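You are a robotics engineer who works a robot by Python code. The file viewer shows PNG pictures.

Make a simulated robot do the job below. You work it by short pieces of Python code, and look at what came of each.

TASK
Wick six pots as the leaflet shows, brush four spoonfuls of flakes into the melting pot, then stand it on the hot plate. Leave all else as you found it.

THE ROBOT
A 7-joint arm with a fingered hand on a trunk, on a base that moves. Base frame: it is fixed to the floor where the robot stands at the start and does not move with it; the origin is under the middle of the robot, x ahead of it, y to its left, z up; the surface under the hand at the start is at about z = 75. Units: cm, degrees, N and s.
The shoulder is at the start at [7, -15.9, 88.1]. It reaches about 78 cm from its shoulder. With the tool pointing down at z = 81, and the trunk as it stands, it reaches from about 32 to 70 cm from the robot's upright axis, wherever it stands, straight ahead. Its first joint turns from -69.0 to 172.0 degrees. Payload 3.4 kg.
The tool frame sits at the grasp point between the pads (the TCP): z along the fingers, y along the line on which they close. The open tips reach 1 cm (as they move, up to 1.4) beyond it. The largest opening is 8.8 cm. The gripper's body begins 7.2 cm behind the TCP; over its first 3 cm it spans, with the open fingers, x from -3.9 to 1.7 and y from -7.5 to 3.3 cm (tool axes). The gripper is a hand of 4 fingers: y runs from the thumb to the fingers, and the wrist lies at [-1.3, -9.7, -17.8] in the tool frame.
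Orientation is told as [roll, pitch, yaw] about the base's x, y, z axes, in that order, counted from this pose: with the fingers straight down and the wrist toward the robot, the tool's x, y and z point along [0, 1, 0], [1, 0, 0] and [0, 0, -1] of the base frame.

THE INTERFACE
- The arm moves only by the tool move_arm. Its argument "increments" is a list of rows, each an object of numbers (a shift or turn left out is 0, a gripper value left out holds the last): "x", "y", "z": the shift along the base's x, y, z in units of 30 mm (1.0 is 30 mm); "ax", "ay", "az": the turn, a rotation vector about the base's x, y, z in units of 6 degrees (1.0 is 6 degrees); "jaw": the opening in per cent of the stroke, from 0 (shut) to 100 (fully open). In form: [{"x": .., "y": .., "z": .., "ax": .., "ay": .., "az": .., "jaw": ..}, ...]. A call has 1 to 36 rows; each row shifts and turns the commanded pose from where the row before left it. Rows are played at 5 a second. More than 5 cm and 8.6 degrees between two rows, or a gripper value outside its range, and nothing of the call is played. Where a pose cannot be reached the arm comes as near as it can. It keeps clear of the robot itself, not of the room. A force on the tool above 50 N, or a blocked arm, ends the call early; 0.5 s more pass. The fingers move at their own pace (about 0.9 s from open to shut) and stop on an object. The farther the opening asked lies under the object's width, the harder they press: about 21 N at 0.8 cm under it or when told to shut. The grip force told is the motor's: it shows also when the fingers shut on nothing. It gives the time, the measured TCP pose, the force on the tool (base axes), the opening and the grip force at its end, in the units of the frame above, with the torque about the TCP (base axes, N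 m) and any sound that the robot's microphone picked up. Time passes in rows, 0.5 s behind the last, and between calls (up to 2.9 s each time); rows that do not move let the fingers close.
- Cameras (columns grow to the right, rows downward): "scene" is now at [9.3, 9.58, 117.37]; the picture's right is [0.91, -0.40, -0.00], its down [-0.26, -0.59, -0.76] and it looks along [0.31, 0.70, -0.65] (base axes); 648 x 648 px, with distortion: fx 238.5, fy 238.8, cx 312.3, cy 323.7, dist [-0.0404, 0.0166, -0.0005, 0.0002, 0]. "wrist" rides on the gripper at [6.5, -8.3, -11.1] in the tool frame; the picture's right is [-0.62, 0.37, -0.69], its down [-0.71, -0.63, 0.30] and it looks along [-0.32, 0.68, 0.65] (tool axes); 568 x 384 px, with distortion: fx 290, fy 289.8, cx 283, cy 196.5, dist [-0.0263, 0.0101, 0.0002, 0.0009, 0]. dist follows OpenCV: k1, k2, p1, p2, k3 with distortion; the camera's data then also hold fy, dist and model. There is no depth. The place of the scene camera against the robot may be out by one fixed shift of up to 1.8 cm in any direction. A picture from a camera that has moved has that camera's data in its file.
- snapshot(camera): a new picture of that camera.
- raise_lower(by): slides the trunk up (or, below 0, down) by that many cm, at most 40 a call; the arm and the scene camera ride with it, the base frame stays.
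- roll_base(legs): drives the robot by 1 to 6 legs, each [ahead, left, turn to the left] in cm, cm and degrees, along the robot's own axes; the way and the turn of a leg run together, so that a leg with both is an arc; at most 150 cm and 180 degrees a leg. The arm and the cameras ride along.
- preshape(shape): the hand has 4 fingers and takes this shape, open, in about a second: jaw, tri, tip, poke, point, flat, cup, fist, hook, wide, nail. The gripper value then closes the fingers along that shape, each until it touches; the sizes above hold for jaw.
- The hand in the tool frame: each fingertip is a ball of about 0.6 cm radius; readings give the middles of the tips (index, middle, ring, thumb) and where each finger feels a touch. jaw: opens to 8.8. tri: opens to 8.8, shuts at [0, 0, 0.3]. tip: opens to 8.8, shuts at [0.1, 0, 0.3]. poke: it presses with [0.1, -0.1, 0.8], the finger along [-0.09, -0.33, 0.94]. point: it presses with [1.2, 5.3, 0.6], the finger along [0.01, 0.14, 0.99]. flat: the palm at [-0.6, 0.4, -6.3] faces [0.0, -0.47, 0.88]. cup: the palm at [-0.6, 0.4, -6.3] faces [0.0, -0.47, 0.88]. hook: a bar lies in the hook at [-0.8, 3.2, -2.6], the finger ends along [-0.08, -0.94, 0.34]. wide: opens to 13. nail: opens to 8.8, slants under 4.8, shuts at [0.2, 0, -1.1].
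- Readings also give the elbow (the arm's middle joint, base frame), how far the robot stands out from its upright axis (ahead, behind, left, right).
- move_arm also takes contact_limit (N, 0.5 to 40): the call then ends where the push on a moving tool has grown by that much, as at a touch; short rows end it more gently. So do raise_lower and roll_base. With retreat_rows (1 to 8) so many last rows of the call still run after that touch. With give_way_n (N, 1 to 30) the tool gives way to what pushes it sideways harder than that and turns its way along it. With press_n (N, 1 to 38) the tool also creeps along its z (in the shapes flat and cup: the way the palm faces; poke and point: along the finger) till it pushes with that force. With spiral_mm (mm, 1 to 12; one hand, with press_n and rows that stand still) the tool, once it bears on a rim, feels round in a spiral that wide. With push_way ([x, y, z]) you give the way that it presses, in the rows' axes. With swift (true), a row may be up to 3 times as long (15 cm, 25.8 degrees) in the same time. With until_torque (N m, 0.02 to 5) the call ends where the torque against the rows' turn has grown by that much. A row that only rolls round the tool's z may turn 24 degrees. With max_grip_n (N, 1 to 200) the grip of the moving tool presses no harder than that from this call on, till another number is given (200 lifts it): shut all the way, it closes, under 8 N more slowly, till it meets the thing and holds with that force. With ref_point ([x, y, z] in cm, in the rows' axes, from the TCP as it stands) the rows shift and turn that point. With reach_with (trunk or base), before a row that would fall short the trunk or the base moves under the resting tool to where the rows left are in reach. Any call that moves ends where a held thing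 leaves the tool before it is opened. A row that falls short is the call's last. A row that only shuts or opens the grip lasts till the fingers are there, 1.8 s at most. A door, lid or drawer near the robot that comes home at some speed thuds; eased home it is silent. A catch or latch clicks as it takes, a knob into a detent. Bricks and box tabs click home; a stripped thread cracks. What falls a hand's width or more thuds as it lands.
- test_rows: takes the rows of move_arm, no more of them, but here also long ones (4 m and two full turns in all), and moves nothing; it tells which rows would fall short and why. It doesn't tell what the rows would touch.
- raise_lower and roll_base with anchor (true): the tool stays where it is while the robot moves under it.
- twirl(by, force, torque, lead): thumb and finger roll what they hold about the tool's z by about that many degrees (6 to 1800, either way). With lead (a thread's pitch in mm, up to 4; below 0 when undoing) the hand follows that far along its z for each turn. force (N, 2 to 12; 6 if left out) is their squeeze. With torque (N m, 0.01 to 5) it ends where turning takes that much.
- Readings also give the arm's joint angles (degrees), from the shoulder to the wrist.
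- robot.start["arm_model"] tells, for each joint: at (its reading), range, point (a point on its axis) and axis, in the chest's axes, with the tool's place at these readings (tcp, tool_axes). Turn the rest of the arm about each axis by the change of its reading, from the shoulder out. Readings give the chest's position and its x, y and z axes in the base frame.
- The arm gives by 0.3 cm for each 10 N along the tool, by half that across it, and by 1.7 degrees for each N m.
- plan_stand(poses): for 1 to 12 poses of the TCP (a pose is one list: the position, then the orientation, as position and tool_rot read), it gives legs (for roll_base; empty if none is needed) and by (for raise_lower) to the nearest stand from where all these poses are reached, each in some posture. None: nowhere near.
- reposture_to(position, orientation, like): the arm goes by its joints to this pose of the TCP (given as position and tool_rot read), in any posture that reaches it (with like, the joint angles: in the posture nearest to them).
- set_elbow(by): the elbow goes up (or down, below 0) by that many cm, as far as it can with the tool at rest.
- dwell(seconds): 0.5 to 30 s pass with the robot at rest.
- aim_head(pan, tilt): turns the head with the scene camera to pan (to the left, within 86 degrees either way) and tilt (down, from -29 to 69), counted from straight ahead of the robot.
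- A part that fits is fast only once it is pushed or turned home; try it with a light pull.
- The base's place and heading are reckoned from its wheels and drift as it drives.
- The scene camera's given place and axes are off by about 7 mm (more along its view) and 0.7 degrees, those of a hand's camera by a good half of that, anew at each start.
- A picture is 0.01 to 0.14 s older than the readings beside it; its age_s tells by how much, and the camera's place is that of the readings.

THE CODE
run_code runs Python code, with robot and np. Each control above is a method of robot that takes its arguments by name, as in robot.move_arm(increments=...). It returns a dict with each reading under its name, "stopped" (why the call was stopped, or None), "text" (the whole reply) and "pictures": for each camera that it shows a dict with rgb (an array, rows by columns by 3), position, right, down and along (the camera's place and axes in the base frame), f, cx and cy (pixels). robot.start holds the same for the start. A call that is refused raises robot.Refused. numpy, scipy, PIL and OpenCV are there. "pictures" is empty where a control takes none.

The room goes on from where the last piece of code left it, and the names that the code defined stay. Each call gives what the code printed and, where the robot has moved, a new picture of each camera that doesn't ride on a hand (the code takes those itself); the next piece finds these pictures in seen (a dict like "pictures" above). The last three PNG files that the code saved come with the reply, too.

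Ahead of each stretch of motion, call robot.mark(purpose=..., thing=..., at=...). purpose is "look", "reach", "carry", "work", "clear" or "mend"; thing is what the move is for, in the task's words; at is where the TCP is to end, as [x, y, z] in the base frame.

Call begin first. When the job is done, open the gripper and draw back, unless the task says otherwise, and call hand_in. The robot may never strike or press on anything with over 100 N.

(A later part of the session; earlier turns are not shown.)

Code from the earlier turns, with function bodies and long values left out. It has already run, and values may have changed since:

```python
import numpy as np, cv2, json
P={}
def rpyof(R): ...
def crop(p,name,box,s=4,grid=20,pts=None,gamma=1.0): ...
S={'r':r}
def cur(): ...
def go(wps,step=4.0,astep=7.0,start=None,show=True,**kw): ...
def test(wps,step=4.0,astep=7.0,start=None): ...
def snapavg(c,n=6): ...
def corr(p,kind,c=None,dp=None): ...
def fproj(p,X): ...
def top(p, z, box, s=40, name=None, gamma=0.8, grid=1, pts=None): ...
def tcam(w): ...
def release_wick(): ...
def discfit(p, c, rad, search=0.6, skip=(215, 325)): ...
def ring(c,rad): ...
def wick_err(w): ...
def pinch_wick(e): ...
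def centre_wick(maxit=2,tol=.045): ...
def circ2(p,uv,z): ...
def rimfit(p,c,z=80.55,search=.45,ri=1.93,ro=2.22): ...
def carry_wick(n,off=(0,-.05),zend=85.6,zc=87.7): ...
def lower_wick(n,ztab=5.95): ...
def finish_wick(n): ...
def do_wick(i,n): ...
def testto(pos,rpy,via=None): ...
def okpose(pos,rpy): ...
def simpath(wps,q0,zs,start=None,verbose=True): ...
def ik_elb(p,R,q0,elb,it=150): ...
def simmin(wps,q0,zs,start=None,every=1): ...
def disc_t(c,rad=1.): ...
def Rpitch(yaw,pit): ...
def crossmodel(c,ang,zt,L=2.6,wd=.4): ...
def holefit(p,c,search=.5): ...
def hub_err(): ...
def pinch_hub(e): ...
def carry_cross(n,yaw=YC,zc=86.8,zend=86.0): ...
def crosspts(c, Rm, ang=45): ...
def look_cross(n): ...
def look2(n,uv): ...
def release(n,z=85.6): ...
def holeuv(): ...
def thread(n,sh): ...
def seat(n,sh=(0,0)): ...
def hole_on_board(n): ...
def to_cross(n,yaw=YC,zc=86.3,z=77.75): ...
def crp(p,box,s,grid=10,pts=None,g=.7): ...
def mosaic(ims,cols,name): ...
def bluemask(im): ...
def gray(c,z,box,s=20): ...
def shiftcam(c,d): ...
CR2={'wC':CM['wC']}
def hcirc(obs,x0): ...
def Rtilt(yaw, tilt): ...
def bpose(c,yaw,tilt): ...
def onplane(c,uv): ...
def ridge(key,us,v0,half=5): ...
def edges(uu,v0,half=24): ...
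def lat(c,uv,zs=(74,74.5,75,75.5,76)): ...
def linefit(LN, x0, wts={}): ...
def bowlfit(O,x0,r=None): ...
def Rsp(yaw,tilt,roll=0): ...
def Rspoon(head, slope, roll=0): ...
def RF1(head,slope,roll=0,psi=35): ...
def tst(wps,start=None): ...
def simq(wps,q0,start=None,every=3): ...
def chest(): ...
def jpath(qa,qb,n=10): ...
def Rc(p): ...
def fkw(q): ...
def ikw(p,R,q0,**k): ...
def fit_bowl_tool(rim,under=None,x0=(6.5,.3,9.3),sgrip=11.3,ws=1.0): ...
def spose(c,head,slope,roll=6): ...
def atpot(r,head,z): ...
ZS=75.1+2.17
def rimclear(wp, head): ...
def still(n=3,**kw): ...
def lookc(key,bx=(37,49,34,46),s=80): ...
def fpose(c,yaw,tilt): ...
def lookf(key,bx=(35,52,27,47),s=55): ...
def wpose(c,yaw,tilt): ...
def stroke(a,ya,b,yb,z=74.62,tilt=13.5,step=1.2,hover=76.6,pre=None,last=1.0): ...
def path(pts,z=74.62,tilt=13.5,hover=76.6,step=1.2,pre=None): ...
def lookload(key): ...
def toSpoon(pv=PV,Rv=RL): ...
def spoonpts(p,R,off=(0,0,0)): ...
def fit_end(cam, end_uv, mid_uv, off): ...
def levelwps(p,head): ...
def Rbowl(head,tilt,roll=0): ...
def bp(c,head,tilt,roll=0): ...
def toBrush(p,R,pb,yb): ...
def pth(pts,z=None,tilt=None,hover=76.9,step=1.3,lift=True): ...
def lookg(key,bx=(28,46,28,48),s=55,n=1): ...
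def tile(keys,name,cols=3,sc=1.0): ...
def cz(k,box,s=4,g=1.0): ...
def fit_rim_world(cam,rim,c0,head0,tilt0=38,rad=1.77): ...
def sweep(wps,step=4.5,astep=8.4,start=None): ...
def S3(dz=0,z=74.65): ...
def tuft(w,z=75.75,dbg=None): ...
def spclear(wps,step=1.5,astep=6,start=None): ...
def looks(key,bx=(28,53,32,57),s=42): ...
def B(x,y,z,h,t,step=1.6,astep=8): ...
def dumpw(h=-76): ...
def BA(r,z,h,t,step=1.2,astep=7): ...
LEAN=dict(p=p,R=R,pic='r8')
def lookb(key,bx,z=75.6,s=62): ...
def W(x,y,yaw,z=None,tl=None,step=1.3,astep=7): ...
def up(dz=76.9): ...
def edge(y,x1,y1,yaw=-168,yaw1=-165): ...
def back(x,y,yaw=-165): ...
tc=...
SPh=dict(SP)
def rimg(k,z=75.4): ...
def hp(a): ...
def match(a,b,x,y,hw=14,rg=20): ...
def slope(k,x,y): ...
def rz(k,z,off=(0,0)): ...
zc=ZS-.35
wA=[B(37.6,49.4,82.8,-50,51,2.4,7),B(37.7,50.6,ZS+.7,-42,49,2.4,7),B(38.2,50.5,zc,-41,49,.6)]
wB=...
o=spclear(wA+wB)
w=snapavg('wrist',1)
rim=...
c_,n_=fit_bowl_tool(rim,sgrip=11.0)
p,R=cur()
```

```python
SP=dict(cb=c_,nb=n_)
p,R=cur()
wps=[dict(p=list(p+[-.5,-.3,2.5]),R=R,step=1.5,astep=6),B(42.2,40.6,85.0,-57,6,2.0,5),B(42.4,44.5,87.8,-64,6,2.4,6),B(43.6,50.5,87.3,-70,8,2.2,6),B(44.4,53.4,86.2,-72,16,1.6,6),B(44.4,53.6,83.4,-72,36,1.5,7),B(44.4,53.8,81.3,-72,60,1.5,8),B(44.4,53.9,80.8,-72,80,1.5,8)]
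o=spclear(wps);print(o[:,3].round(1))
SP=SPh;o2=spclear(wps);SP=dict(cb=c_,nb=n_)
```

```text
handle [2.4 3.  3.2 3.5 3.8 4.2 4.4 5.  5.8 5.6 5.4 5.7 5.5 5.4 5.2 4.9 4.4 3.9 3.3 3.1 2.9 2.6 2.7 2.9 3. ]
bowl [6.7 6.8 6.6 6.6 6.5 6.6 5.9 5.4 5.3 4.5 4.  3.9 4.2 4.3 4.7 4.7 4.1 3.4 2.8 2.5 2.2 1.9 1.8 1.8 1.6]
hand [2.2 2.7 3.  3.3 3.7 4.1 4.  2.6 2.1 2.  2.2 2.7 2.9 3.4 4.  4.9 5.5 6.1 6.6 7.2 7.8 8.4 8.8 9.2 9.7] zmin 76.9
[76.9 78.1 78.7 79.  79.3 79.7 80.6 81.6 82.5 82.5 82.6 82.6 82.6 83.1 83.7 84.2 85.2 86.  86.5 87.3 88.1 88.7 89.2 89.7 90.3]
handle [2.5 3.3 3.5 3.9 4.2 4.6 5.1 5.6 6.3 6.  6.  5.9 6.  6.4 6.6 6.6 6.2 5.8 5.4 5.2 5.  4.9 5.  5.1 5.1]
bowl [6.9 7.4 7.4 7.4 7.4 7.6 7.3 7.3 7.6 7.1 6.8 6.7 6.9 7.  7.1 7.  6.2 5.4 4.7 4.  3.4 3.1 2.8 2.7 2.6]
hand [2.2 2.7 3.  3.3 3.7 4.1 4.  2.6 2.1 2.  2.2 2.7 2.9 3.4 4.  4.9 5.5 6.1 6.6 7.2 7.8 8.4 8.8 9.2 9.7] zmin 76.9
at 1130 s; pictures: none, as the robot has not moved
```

```python
t=test(wps)
if 'every row' in t['text']:
    robot.mark(purpose='carry',thing='make-up spoonful of flakes into the melting pot',at=list(map(float,wps[-1]['p'])))
    r=go(wps)
    w=snapavg('wrist',1);P['d6']=w;CR2['d6']=corr(w,'w')
    crop(w,'b.png',(20,110,300,290),4.5,10,fproj(tc,spoonpts([0,0,0],np.eye(3))[:24]),1.0)
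    s=snapavg('scene',1);P['d6s']=s;CR2['d6s']=corr(s,'s')
    top(CR2['d6s'],75.4,(27,54,26,58),34,'a.png',.9)
```

```text
25 every row is in reach
fingertips at the last pose, as now bent (base frame): [[43.4, 57.6, 91.2], [41.0, 58.3, 96.0], [41.7, 59.1, 97.0], [43.8, 57.0, 91.7]]
stopped: None | t=1135.8 position=[43.42, 57.4, 91.62] tool_rot=[-28.1, 27.2, 119.3] wrist_force=[0.5, 0.6, -0.1] torque=[-0.01, 0.02, 0.02] gripper_width=0.01 finger_force=6.5
    touch: [[0.16, 0.0, 0.3], -, -, [-0.02, -0.09, 0.16]]
    joint angles: [77.5, 48.2, 113.7, 92.6, 89.9, 80.1, 86.4]
    elbow: [14.21, 36.26, 103.93]
    joints allow a turn about the tool's z of: [70.0, -360.0]
at 1136 s; pictures: scene, b.png, a.png
```

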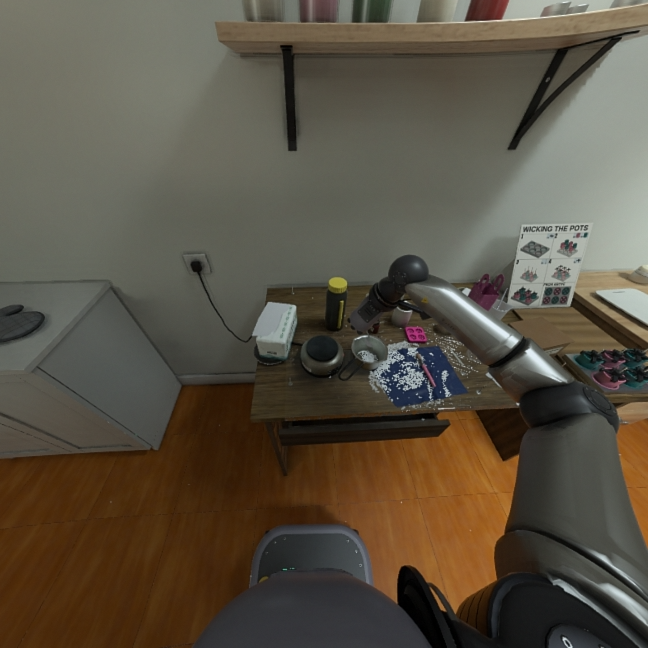

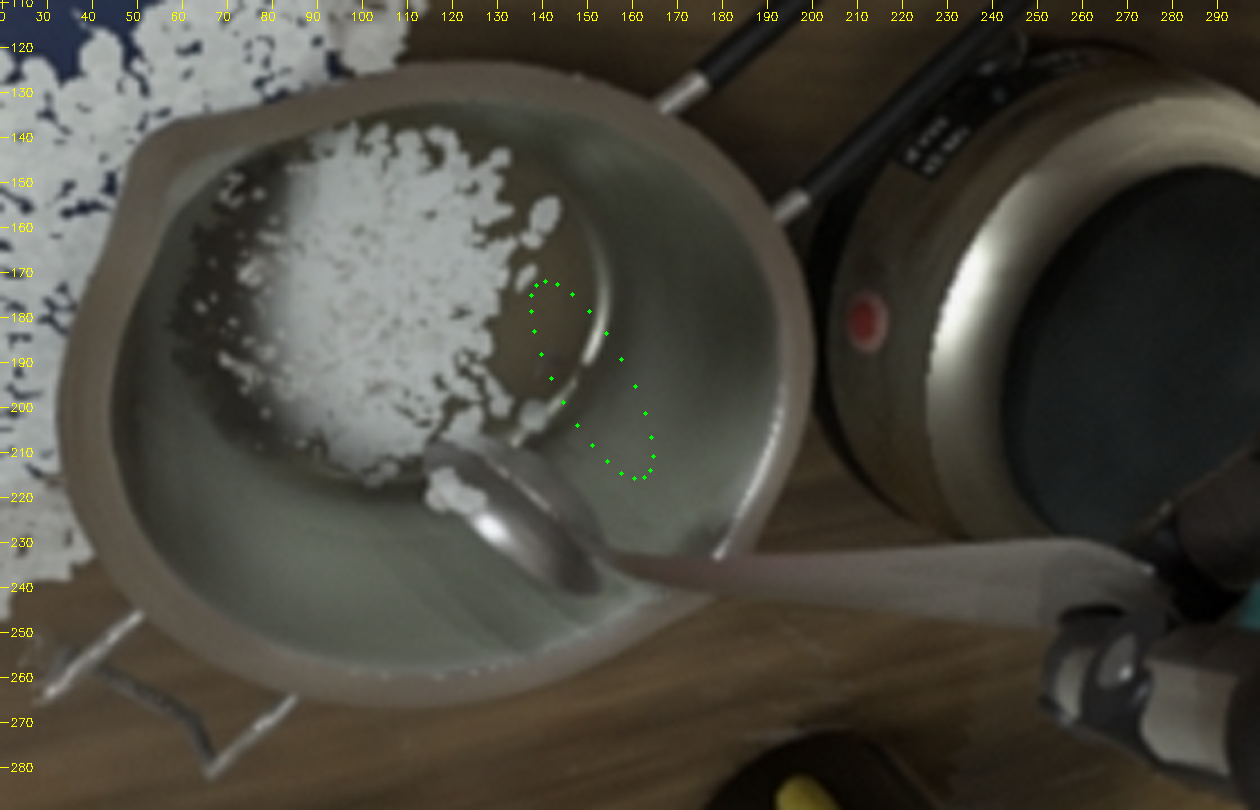

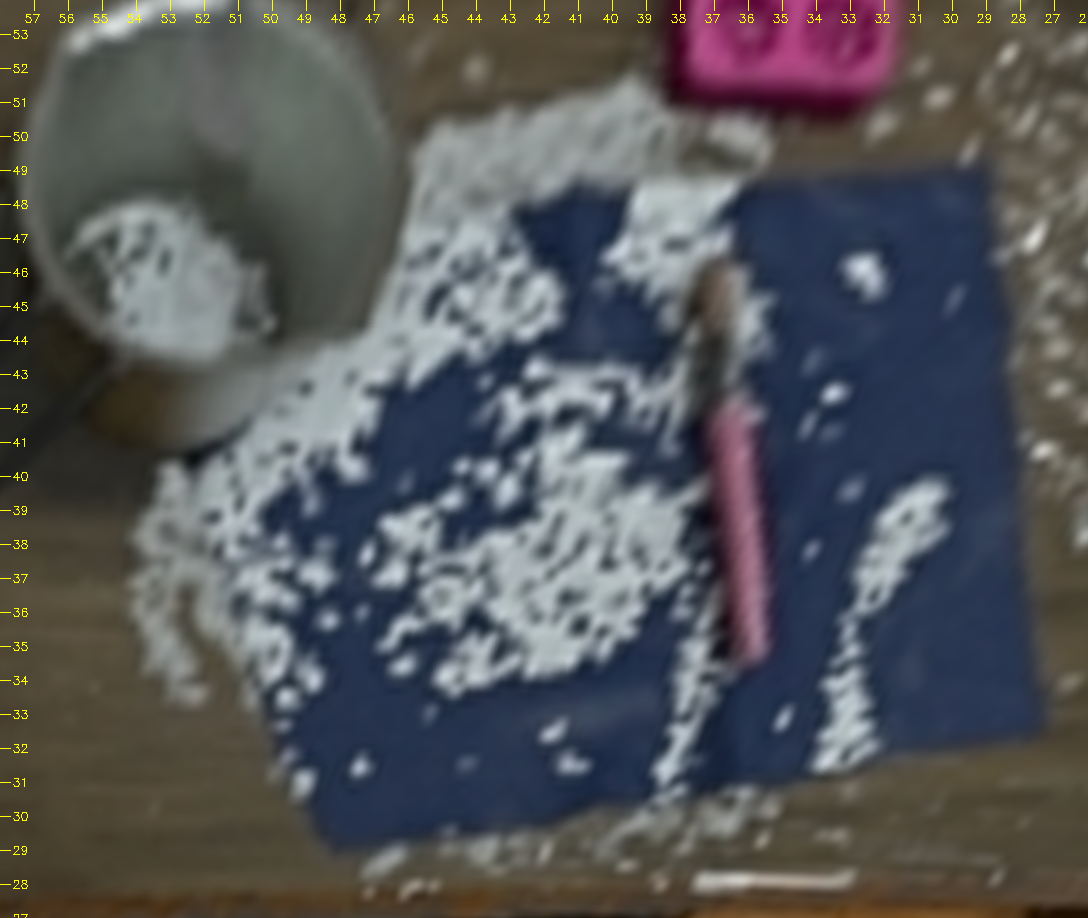

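```python
import linecache
ks=sorted([k for k in linecache.cache if str(k).startswith('code')],key=lambda s:int(s[4:]))
print(ks[-45:])
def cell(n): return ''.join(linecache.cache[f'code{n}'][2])
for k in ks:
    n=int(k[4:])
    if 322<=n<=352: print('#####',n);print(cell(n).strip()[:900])
```

```text
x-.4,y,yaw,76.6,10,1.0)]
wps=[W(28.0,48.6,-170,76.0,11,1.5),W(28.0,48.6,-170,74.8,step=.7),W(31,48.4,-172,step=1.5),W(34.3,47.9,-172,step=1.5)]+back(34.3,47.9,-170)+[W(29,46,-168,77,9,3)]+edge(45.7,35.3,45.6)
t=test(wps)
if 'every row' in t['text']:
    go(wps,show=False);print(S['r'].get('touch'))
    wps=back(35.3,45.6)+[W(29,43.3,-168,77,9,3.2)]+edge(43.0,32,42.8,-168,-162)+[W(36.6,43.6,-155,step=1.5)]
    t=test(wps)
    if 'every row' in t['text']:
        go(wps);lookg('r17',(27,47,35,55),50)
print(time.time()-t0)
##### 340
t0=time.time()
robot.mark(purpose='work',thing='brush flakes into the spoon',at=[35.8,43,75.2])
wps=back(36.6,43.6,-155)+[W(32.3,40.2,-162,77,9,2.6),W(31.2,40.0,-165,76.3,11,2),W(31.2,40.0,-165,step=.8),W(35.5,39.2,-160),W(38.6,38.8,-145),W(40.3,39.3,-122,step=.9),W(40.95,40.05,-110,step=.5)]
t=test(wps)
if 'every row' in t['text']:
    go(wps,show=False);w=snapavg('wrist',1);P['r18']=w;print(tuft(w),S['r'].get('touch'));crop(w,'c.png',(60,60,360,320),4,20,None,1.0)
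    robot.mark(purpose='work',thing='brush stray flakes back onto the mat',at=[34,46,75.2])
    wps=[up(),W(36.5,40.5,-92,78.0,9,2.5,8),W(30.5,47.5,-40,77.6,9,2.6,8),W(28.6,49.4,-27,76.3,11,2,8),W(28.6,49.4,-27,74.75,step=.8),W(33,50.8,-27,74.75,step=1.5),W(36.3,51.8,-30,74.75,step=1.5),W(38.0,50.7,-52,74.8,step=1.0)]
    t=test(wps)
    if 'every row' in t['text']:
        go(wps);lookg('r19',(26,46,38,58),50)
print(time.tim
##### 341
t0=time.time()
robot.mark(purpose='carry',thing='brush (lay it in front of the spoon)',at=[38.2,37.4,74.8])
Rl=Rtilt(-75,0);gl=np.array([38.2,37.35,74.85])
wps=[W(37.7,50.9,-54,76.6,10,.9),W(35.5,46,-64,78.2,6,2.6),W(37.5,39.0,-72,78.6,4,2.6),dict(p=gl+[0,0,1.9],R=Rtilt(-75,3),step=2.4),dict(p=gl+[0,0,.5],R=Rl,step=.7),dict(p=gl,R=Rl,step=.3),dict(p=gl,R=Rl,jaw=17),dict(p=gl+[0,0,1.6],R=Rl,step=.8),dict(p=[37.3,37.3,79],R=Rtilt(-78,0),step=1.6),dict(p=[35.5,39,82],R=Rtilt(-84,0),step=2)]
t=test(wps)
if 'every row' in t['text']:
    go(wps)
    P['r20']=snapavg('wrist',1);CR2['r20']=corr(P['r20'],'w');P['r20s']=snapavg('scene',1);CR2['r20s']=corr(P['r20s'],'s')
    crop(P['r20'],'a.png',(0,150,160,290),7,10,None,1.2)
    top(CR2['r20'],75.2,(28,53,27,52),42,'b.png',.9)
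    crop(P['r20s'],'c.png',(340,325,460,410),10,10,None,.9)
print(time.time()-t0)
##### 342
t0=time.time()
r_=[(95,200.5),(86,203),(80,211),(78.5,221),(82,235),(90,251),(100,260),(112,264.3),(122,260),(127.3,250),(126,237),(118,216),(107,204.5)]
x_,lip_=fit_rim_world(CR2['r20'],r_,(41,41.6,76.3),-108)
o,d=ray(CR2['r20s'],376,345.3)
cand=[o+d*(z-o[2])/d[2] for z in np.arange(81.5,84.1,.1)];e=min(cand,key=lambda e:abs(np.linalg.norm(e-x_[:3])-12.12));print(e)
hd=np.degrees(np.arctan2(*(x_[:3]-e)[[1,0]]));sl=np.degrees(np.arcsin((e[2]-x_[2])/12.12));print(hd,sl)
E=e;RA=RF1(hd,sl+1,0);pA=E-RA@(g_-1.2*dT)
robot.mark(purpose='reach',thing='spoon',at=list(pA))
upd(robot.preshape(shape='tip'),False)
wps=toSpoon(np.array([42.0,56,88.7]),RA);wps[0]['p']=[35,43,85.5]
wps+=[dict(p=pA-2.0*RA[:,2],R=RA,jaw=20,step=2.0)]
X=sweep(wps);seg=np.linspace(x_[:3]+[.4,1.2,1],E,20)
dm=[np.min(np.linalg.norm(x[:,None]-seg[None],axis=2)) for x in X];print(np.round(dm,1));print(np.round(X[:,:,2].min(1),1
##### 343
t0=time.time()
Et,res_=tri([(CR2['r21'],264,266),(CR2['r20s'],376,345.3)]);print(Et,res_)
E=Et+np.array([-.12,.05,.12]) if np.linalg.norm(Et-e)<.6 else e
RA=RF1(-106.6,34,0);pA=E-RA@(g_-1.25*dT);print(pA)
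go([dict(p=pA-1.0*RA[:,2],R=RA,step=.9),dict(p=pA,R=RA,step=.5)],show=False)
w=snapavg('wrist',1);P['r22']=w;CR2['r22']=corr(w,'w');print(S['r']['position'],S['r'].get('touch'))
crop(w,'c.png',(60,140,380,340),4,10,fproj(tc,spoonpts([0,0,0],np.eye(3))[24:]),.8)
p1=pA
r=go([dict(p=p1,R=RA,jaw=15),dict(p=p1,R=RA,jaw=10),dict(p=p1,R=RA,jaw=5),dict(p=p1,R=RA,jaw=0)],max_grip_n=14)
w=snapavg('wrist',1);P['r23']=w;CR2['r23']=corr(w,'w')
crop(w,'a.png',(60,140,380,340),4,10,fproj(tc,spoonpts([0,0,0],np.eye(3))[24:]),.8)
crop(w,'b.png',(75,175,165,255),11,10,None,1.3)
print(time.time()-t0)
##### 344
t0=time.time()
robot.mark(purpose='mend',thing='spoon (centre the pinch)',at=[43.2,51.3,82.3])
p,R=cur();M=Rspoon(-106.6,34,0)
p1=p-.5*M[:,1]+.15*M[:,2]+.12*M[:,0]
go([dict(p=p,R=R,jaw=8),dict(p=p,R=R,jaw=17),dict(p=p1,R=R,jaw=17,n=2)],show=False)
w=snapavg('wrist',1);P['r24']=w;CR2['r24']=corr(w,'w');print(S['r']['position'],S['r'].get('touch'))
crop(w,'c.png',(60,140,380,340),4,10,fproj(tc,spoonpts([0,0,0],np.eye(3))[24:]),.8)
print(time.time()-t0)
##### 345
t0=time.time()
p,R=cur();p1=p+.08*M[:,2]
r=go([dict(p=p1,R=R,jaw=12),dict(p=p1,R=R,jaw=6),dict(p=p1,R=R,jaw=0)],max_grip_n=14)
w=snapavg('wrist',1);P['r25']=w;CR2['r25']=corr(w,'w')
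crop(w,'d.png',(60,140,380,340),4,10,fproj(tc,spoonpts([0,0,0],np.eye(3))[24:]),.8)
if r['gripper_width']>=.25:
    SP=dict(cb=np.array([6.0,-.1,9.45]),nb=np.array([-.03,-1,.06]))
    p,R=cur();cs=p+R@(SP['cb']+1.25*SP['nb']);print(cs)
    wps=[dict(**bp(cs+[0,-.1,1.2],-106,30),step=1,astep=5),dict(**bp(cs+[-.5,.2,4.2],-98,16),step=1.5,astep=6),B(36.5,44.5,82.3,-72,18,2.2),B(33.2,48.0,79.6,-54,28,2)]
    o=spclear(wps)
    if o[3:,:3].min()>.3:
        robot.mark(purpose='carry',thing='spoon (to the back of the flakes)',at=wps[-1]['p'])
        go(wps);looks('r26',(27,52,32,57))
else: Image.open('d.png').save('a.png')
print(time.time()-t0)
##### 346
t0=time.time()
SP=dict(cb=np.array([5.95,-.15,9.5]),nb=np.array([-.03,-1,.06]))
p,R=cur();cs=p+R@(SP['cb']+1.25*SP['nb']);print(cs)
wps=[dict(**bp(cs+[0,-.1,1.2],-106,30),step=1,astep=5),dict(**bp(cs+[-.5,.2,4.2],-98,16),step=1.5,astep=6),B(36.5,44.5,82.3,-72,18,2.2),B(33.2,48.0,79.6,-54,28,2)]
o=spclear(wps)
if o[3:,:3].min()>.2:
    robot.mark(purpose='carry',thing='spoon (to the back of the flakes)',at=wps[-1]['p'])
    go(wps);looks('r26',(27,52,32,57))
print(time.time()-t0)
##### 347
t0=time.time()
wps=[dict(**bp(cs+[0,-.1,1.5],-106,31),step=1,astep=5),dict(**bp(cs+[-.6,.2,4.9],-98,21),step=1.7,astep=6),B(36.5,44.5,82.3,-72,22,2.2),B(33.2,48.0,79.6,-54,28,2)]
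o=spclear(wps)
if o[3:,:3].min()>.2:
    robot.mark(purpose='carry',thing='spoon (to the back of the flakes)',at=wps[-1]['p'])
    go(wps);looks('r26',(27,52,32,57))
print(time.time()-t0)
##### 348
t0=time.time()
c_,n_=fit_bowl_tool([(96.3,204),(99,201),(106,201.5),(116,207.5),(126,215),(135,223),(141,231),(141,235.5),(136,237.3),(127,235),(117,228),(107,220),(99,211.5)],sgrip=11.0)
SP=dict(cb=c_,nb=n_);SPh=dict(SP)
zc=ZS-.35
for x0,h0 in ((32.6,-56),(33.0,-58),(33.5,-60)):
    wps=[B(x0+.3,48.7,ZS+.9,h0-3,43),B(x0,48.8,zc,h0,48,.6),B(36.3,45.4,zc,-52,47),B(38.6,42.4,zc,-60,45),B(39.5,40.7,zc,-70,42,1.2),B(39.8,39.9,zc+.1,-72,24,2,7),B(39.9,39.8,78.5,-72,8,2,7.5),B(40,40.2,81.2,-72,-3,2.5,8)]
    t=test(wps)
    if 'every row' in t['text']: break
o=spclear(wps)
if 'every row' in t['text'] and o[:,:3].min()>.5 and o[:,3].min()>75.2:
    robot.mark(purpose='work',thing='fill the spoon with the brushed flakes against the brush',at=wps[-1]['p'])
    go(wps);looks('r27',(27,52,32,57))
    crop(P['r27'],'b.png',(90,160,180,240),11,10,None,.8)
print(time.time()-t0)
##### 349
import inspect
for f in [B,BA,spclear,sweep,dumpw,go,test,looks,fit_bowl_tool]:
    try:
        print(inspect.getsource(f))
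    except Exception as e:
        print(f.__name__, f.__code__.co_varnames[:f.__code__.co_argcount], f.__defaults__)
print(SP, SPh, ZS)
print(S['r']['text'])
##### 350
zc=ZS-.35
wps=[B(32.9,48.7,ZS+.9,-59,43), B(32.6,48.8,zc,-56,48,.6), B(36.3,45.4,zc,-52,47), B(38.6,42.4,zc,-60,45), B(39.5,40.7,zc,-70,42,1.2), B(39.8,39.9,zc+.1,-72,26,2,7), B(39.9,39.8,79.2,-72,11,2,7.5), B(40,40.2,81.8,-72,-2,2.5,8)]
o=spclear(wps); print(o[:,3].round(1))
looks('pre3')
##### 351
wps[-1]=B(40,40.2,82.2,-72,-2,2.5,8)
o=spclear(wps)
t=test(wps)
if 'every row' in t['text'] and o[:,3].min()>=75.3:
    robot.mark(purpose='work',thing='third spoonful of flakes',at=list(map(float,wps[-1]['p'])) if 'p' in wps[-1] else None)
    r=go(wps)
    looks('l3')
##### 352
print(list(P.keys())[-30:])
at 1136 s; pictures: none, as the robot has not moved
```

```python
crop(P['d6'],'a.png',(90,185,180,265),12,10,None,1.0)
```

```text
at 1136 s; pictures: a.png
```

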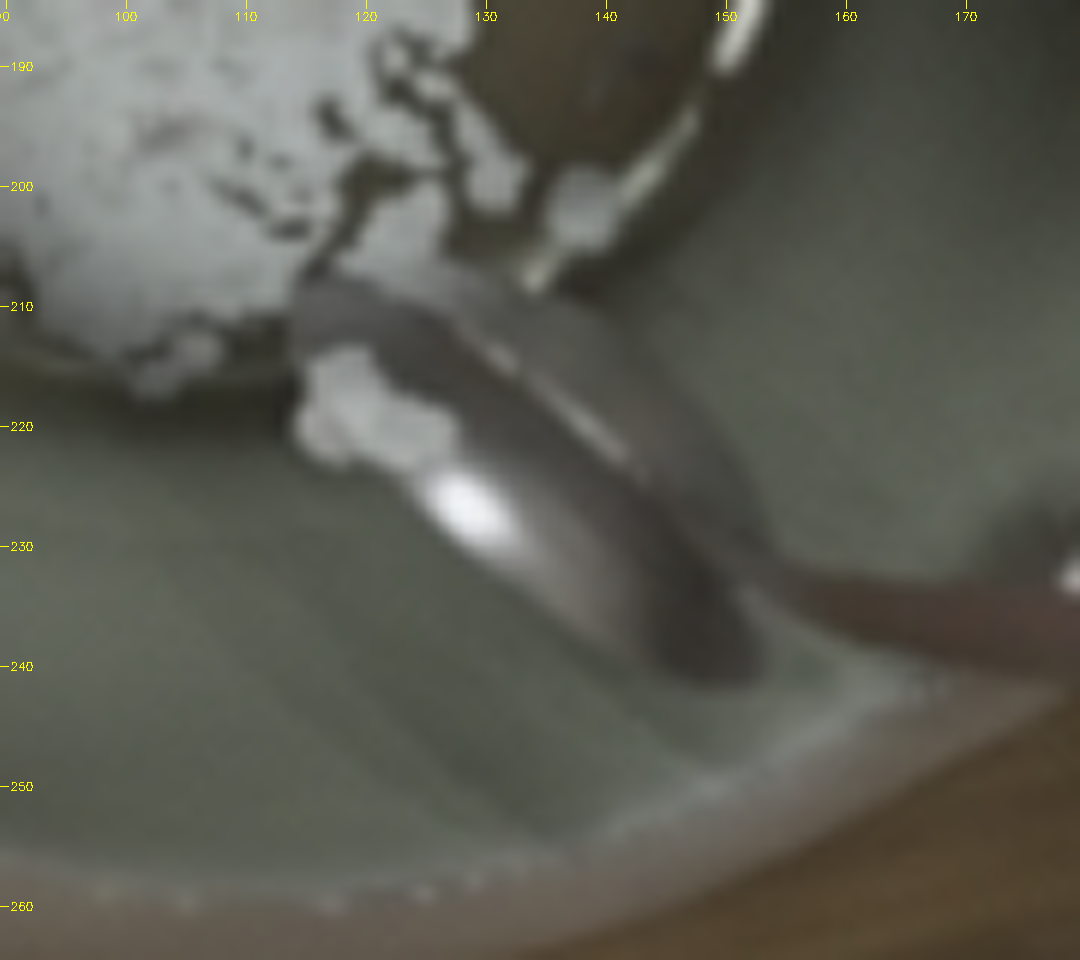

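```python
c_,n_=fit_bowl_tool([(114,211),(116,207.7),(121,208),(129,212),(137,219),(145,226.5),(151,233.5),(153,239),(150,241.7),(143,240.5),(133,233.5),(124,225),(116,217)],sgrip=11.0)
SP=dict(cb=c_,nb=n_);p,R=cur();print('bowl',p+R@c_,R@n_)
wps=[B(44.6,52.6,85.2,-82,64,2,8),BA(8.0,84.3,-97,52,2.4,8)]
o=spclear(wps)
t=test(wps)
if 'every row' in t['text'] and o[:,:3].min()>.6:
    robot.mark(purpose='carry',thing='spoon (lean it on the pot with its lip on the mat)',at=list(map(float,wps[-1]['p'])))
    wps[0]['jaw']=0
    go(wps,max_grip_n=15)
    w=snapavg('wrist',1);P['s1']=w;CR2['s1']=corr(w,'w')
    crop(w,'a.png',(60,140,320,300),4.5,10,fproj(tc,spoonpts([0,0,0],np.eye(3))),.9)
    crop(w,'b.png',(85,175,175,255),12,10,None,1.0)
```

```text
centre [ 4.76  0.57 10.27] normal [ 0.02 -0.99  0.13] rms 0.4348824847646652 dist 11.060400973246512
bowl [46.25 53.65 81.31] [ 0.5  -0.79  0.35]
handle [4.8 5.3 5.9 6.4 6.  4.5 3.9]
bowl [2.5 3.2 4.  4.5 2.9 1.5 1.8]
hand [10.4 11.1 11.8 12.6 11.6 11.  10.4] zmin 90.4
7 every row is in reach
fingertips at the last pose, as now bent (base frame): [[44.3, 53.8, 91.6], [43.4, 57.4, 95.5], [44.5, 57.8, 96.4], [44.5, 53.4, 92.2]]
stopped: None | t=1138.7 position=[44.27, 53.9, 91.91] tool_rot=[-26.7, 44.7, 80.0] wrist_force=[-0.4, -0.4, -0.6] torque=[0.06, -0.01, -0.04] gripper_width=0.01 finger_force=6.6
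    touch: [[0.19, -0.03, 0.37], -, -, [0.05, -0.13, 0.24]]
    joint angles: [83.9, 39.7, 103.7, 90.4, 65.0, 92.2, 129.0]
    elbow: [17.38, 39.93, 105.63]
    joints allow a turn about the tool's z of: [70.0, -320.0]
at 1139 s; pictures: scene, a.png, b.png
```

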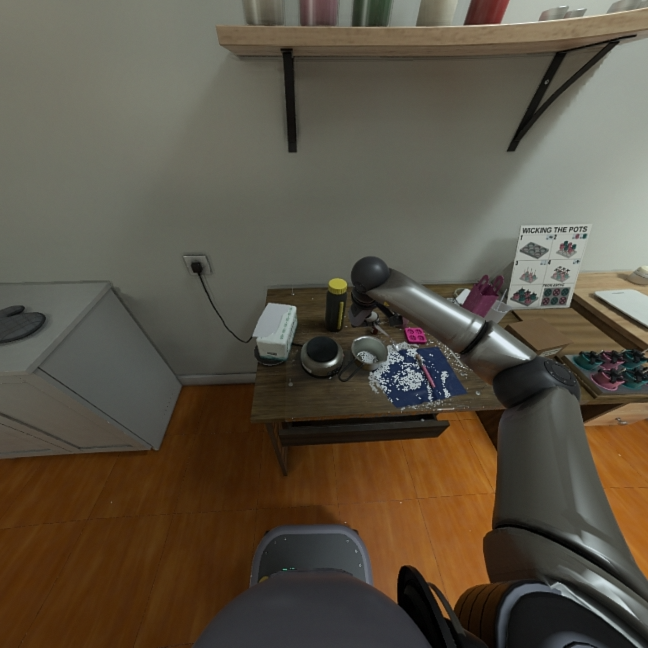

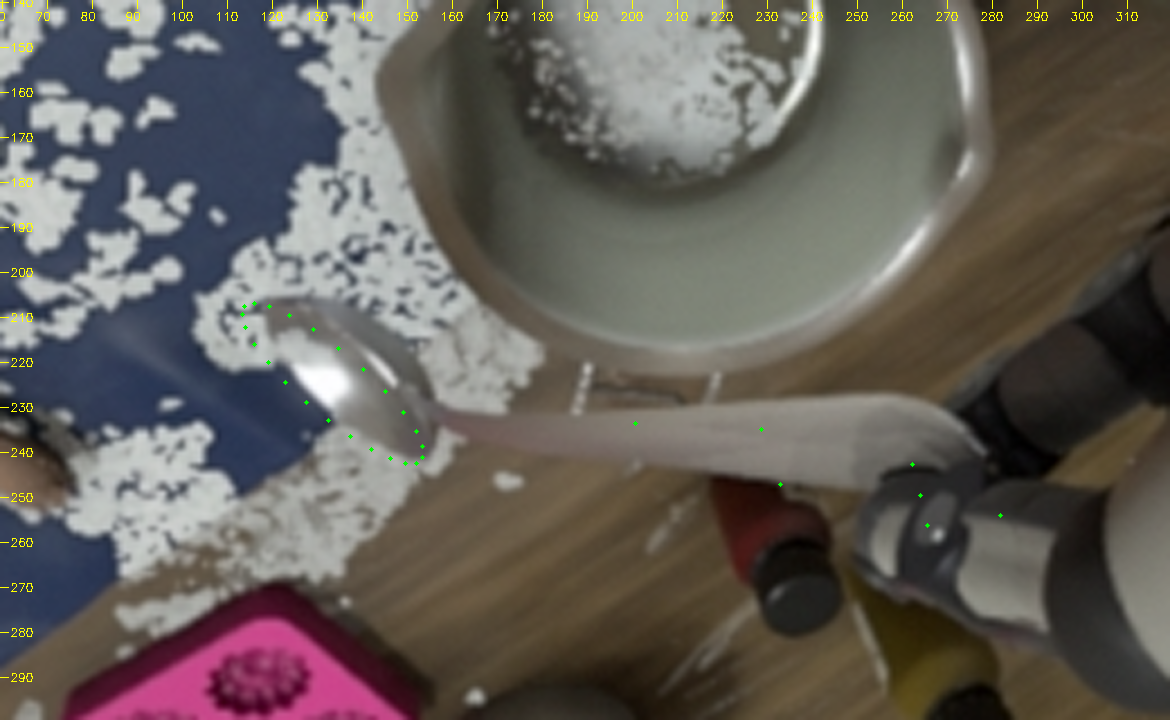

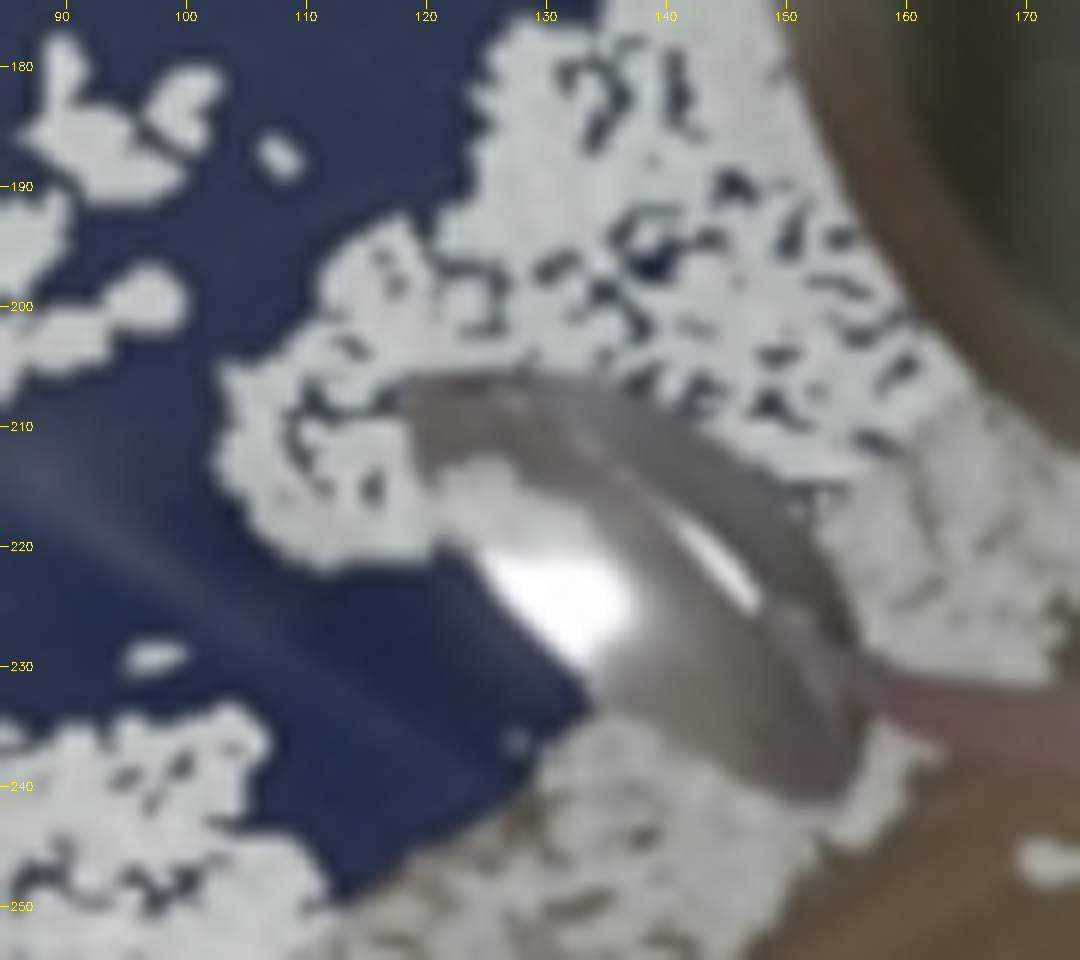

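```python
c_,n_=fit_bowl_tool([(118.3,208.5),(120,205.8),(126,206.3),(134,211.5),(142,218.5),(149,226),(155,233),(156.3,238),(153,241.3),(146,239.5),(136,233),(127,224),(120,215)],sgrip=11.0)
cb=np.array([c_[0],.45,c_[2]]);cb*=np.linalg.norm(c_)/np.linalg.norm(cb)
SP=dict(cb=cb,nb=(n_+np.array([0,-1,.09]))/2);print(SP)
HD=-103
wps=[BA(10.4,ZS+2.3,HD,49,2,8),BA(10.4,ZS+.7,HD,49,.9),BA(10.4,ZS-.15,HD,49,.5),BA(11.1,ZS-.22,HD,45,.5),BA(11.8,ZS-.25,HD,41.3,.45)]
o=spclear(wps);print([rimclear(w_,HD) for w_ in wps[1:]]);print(LEAN['p'],rpyof(LEAN['R']),wps[-1]['p'],rpyof(wps[-1]['R']))
t=test(wps)
if 'every row' in t['text'] and o[:-5,:3].min()>.3:
    go(wps)
    w=snapavg('wrist',1);P['s2']=w;CR2['s2']=corr(w,'w')
    crop(w,'a.png',(40,120,380,340),4,10,fproj(tc,spoonpts([0,0,0],np.eye(3))),.8)
    crop(P['r7'],'b.png',(40,120,380,340),4,10,None,.8)
    top(CR2['s2'],75.2,(28,53,30,55),42,'c.png',.9)
```

```text
centre [ 4.64  0.81 10.29] normal [ 0.05 -0.99  0.12] rms 0.34092589149161473 dist 11.041070295182196
{'cb': array([ 4.64,  0.45, 10.31]), 'nb': array([ 0.03, -1.  ,  0.1 ])}
handle [ 2.7  2.   1.4  0.9  0.3  0.  -0.3 -0.2 -0.3 -0.1 -0.4]
bowl [1.4 1.9 3.  3.3 3.4 3.5 3.7 4.  4.4 4.8 5.2]
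hand [8.8 7.3 5.9 5.3 4.6 4.2 3.8 3.3 2.9 2.6 2.3] zmin 81.4
[(np.float64(1.45), np.float64(6.7)), (np.float64(0.6), np.float64(6.7)), (np.float64(0.44), np.float64(7.2)), (np.float64(0.27), np.float64(7.7))]
[43.87 51.49 82.94] [-35.1  53.   71. ] [np.float64(43.85819300245528), np.float64(51.29469640705979), np.float64(82.9745555820766)] [-25.75  54.72  75.05]
11 every row is in reach
fingertips at the last pose, as now bent (base frame): [[44.0, 51.1, 82.7], [43.5, 55.4, 86.0], [44.7, 55.8, 86.7], [44.0, 50.9, 83.3]]
at 1140 s; pictures: scene
```

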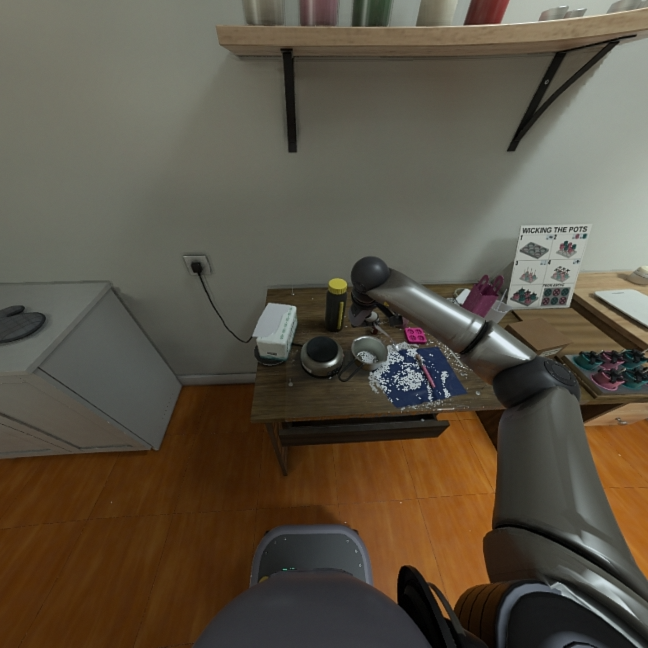

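```python
go(wps)
w=snapavg('wrist',1);P['s2']=w;CR2['s2']=corr(w,'w')
crop(w,'a.png',(40,120,380,340),4,10,fproj(tc,spoonpts([0,0,0],np.eye(3))),.8)
crop(P['r7'],'b.png',(40,120,380,340),4,10,None,.8)
top(CR2['s2'],75.2,(28,53,30,55),42,'c.png',.9)
```

```text
stopped: None | t=1142.5 position=[43.9, 51.38, 82.91] tool_rot=[-25.9, 54.8, 75.0] wrist_force=[0.9, 0.9, 0.3] torque=[0.02, -0.02, 0.0] gripper_width=0.01 finger_force=6.5
    touch: [[0.24, 0.05, 0.2], -, -, [0.13, 0.04, 0.17]]
    joint angles: [77.4, 36.3, 95.9, 84.8, 55.2, 90.6, 133.8]
    elbow: [17.35, 41.4, 102.36]
    joints allow a turn about the tool's z of: [70.0, -80.0]
at 1143 s; pictures: scene, a.png, b.png, c.png
```

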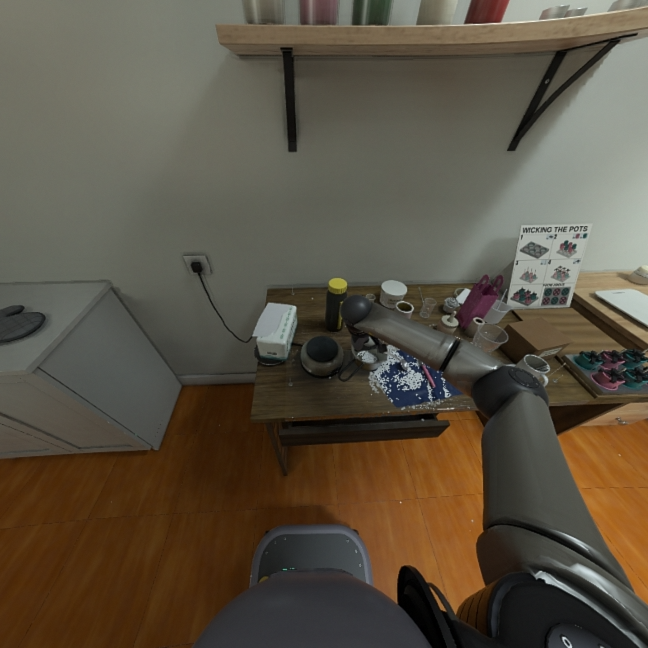

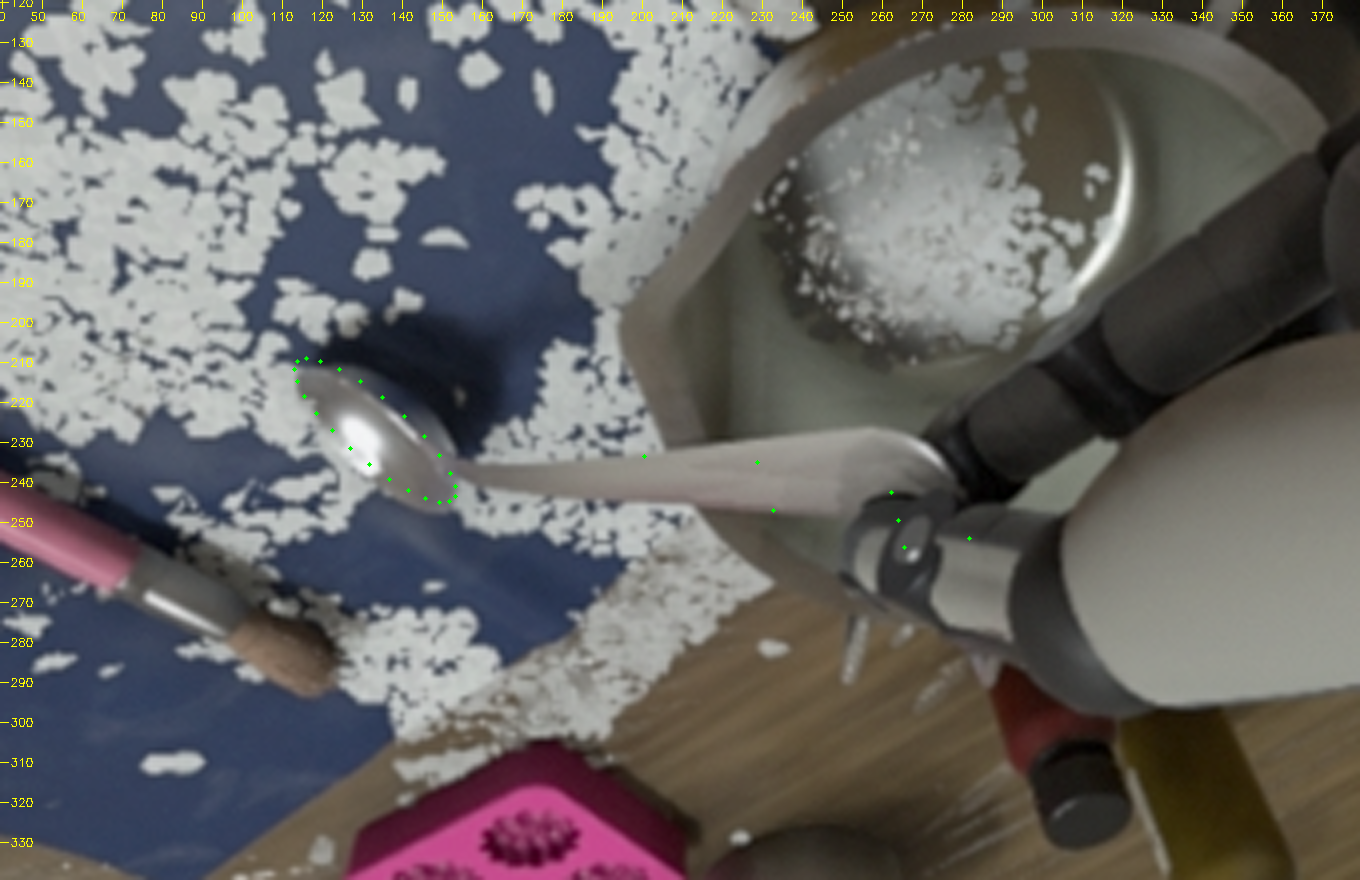

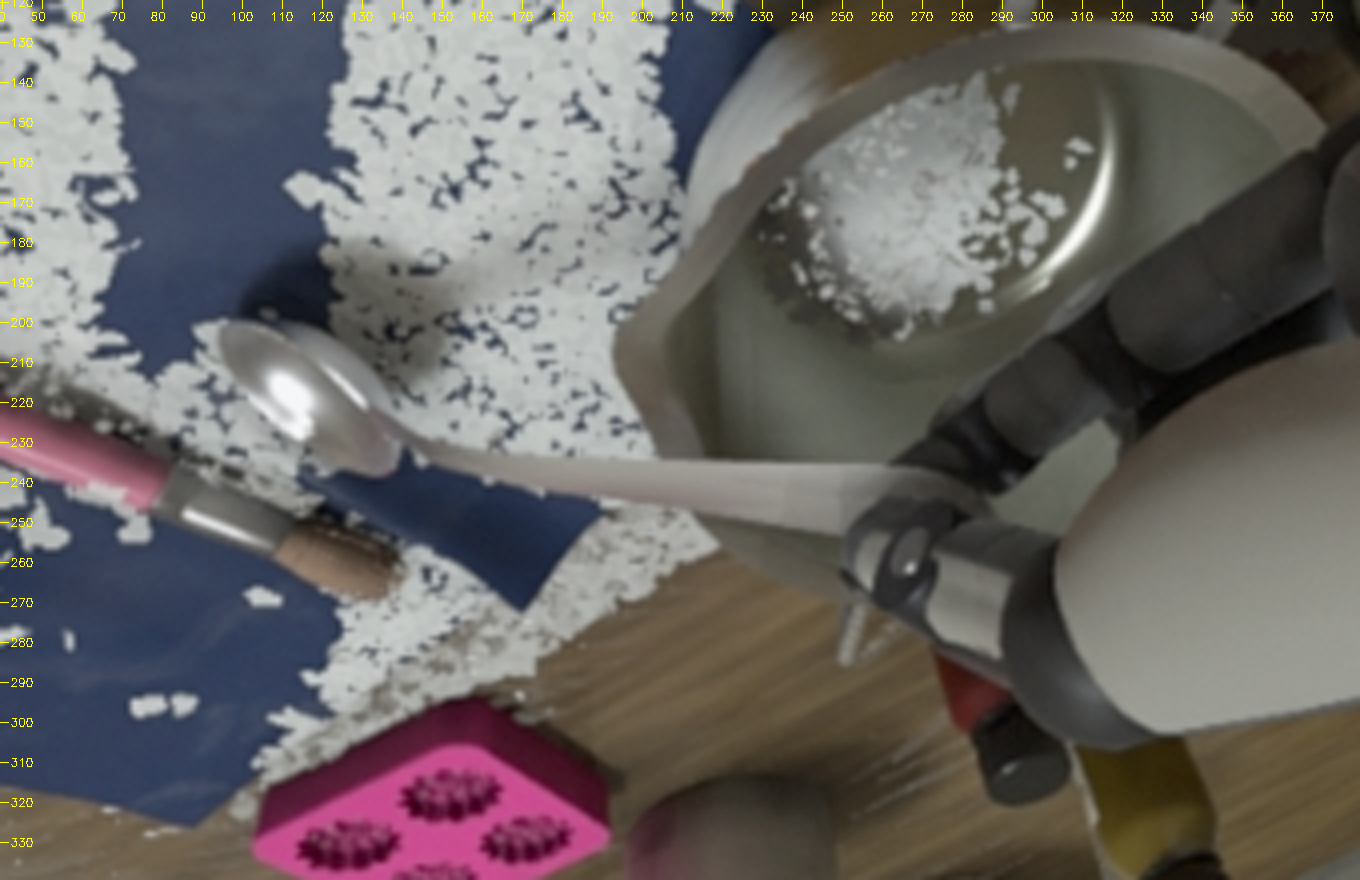

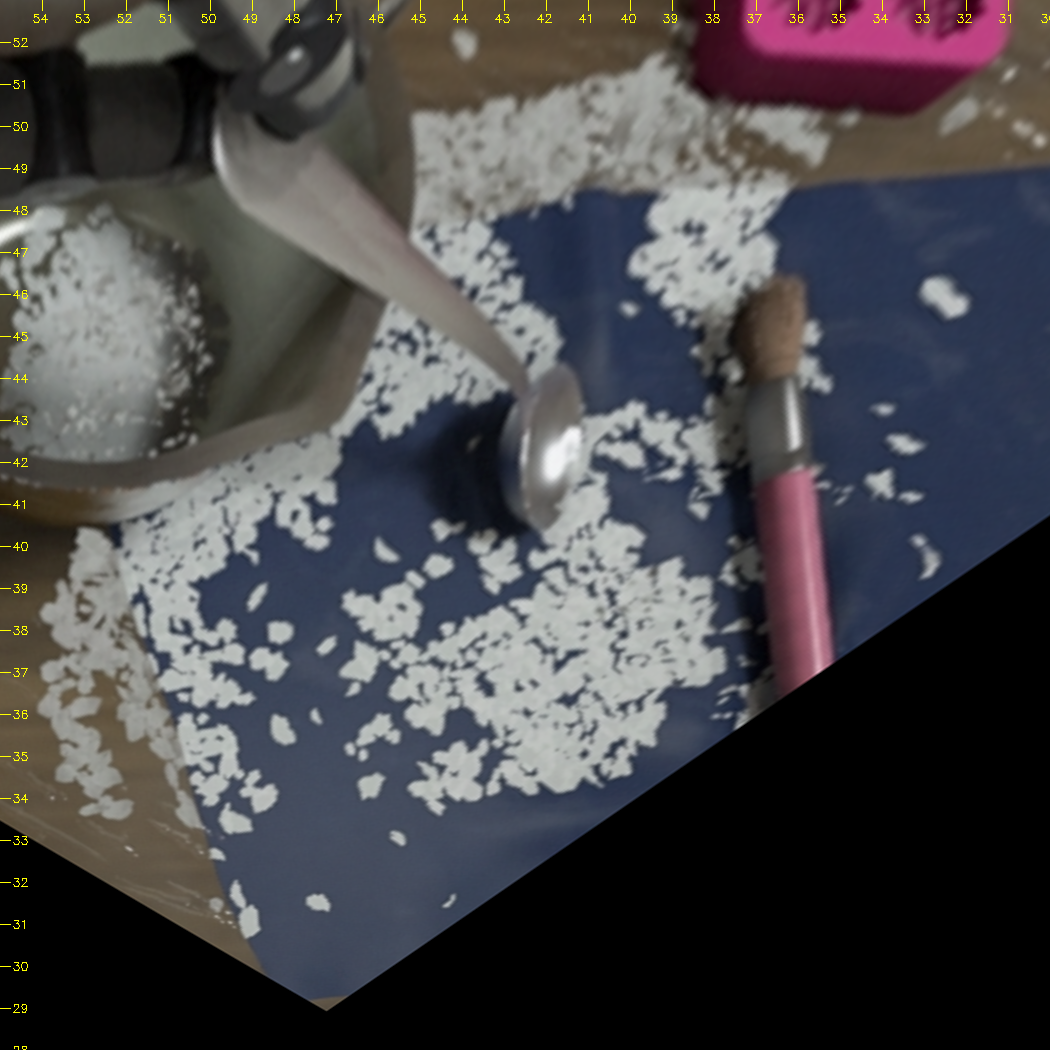

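```python
p,R=cur()
robot.mark(purpose='clear',thing='spoon',at=list(map(float,p-3*R[:,2])))
M=Rspoon(-103,34,0);p1=p-.15*M[:,2]
go([dict(p=p1,R=R,jaw=0),dict(p=p1,R=R,jaw=6),dict(p=p1,R=R,jaw=12),dict(p=p1,R=R,jaw=20)],show=False)
w=snapavg('wrist',1);P['s3']=w;CR2['s3']=corr(w,'w');p,R=cur();LEAN=dict(p=p,R=R,pic='s3');print(p,rpyof(R),S['r'].get('touch'))
crop(w,'a.png',(60,140,380,340),4,10,fproj(tc,spoonpts([0,0,0],np.eye(3))[24:]),.8)
crop(P['r8'],'b.png',(60,140,380,340),4,10,None,.8)
top(CR2['s3'],75.75,(33,50,30,43),70,'c.png',.9)
```

```text
[44.03 51.43 82.75] [-25.9  54.7  75. ] None
at 1150 s; pictures: scene, a.png, b.png, c.png
```

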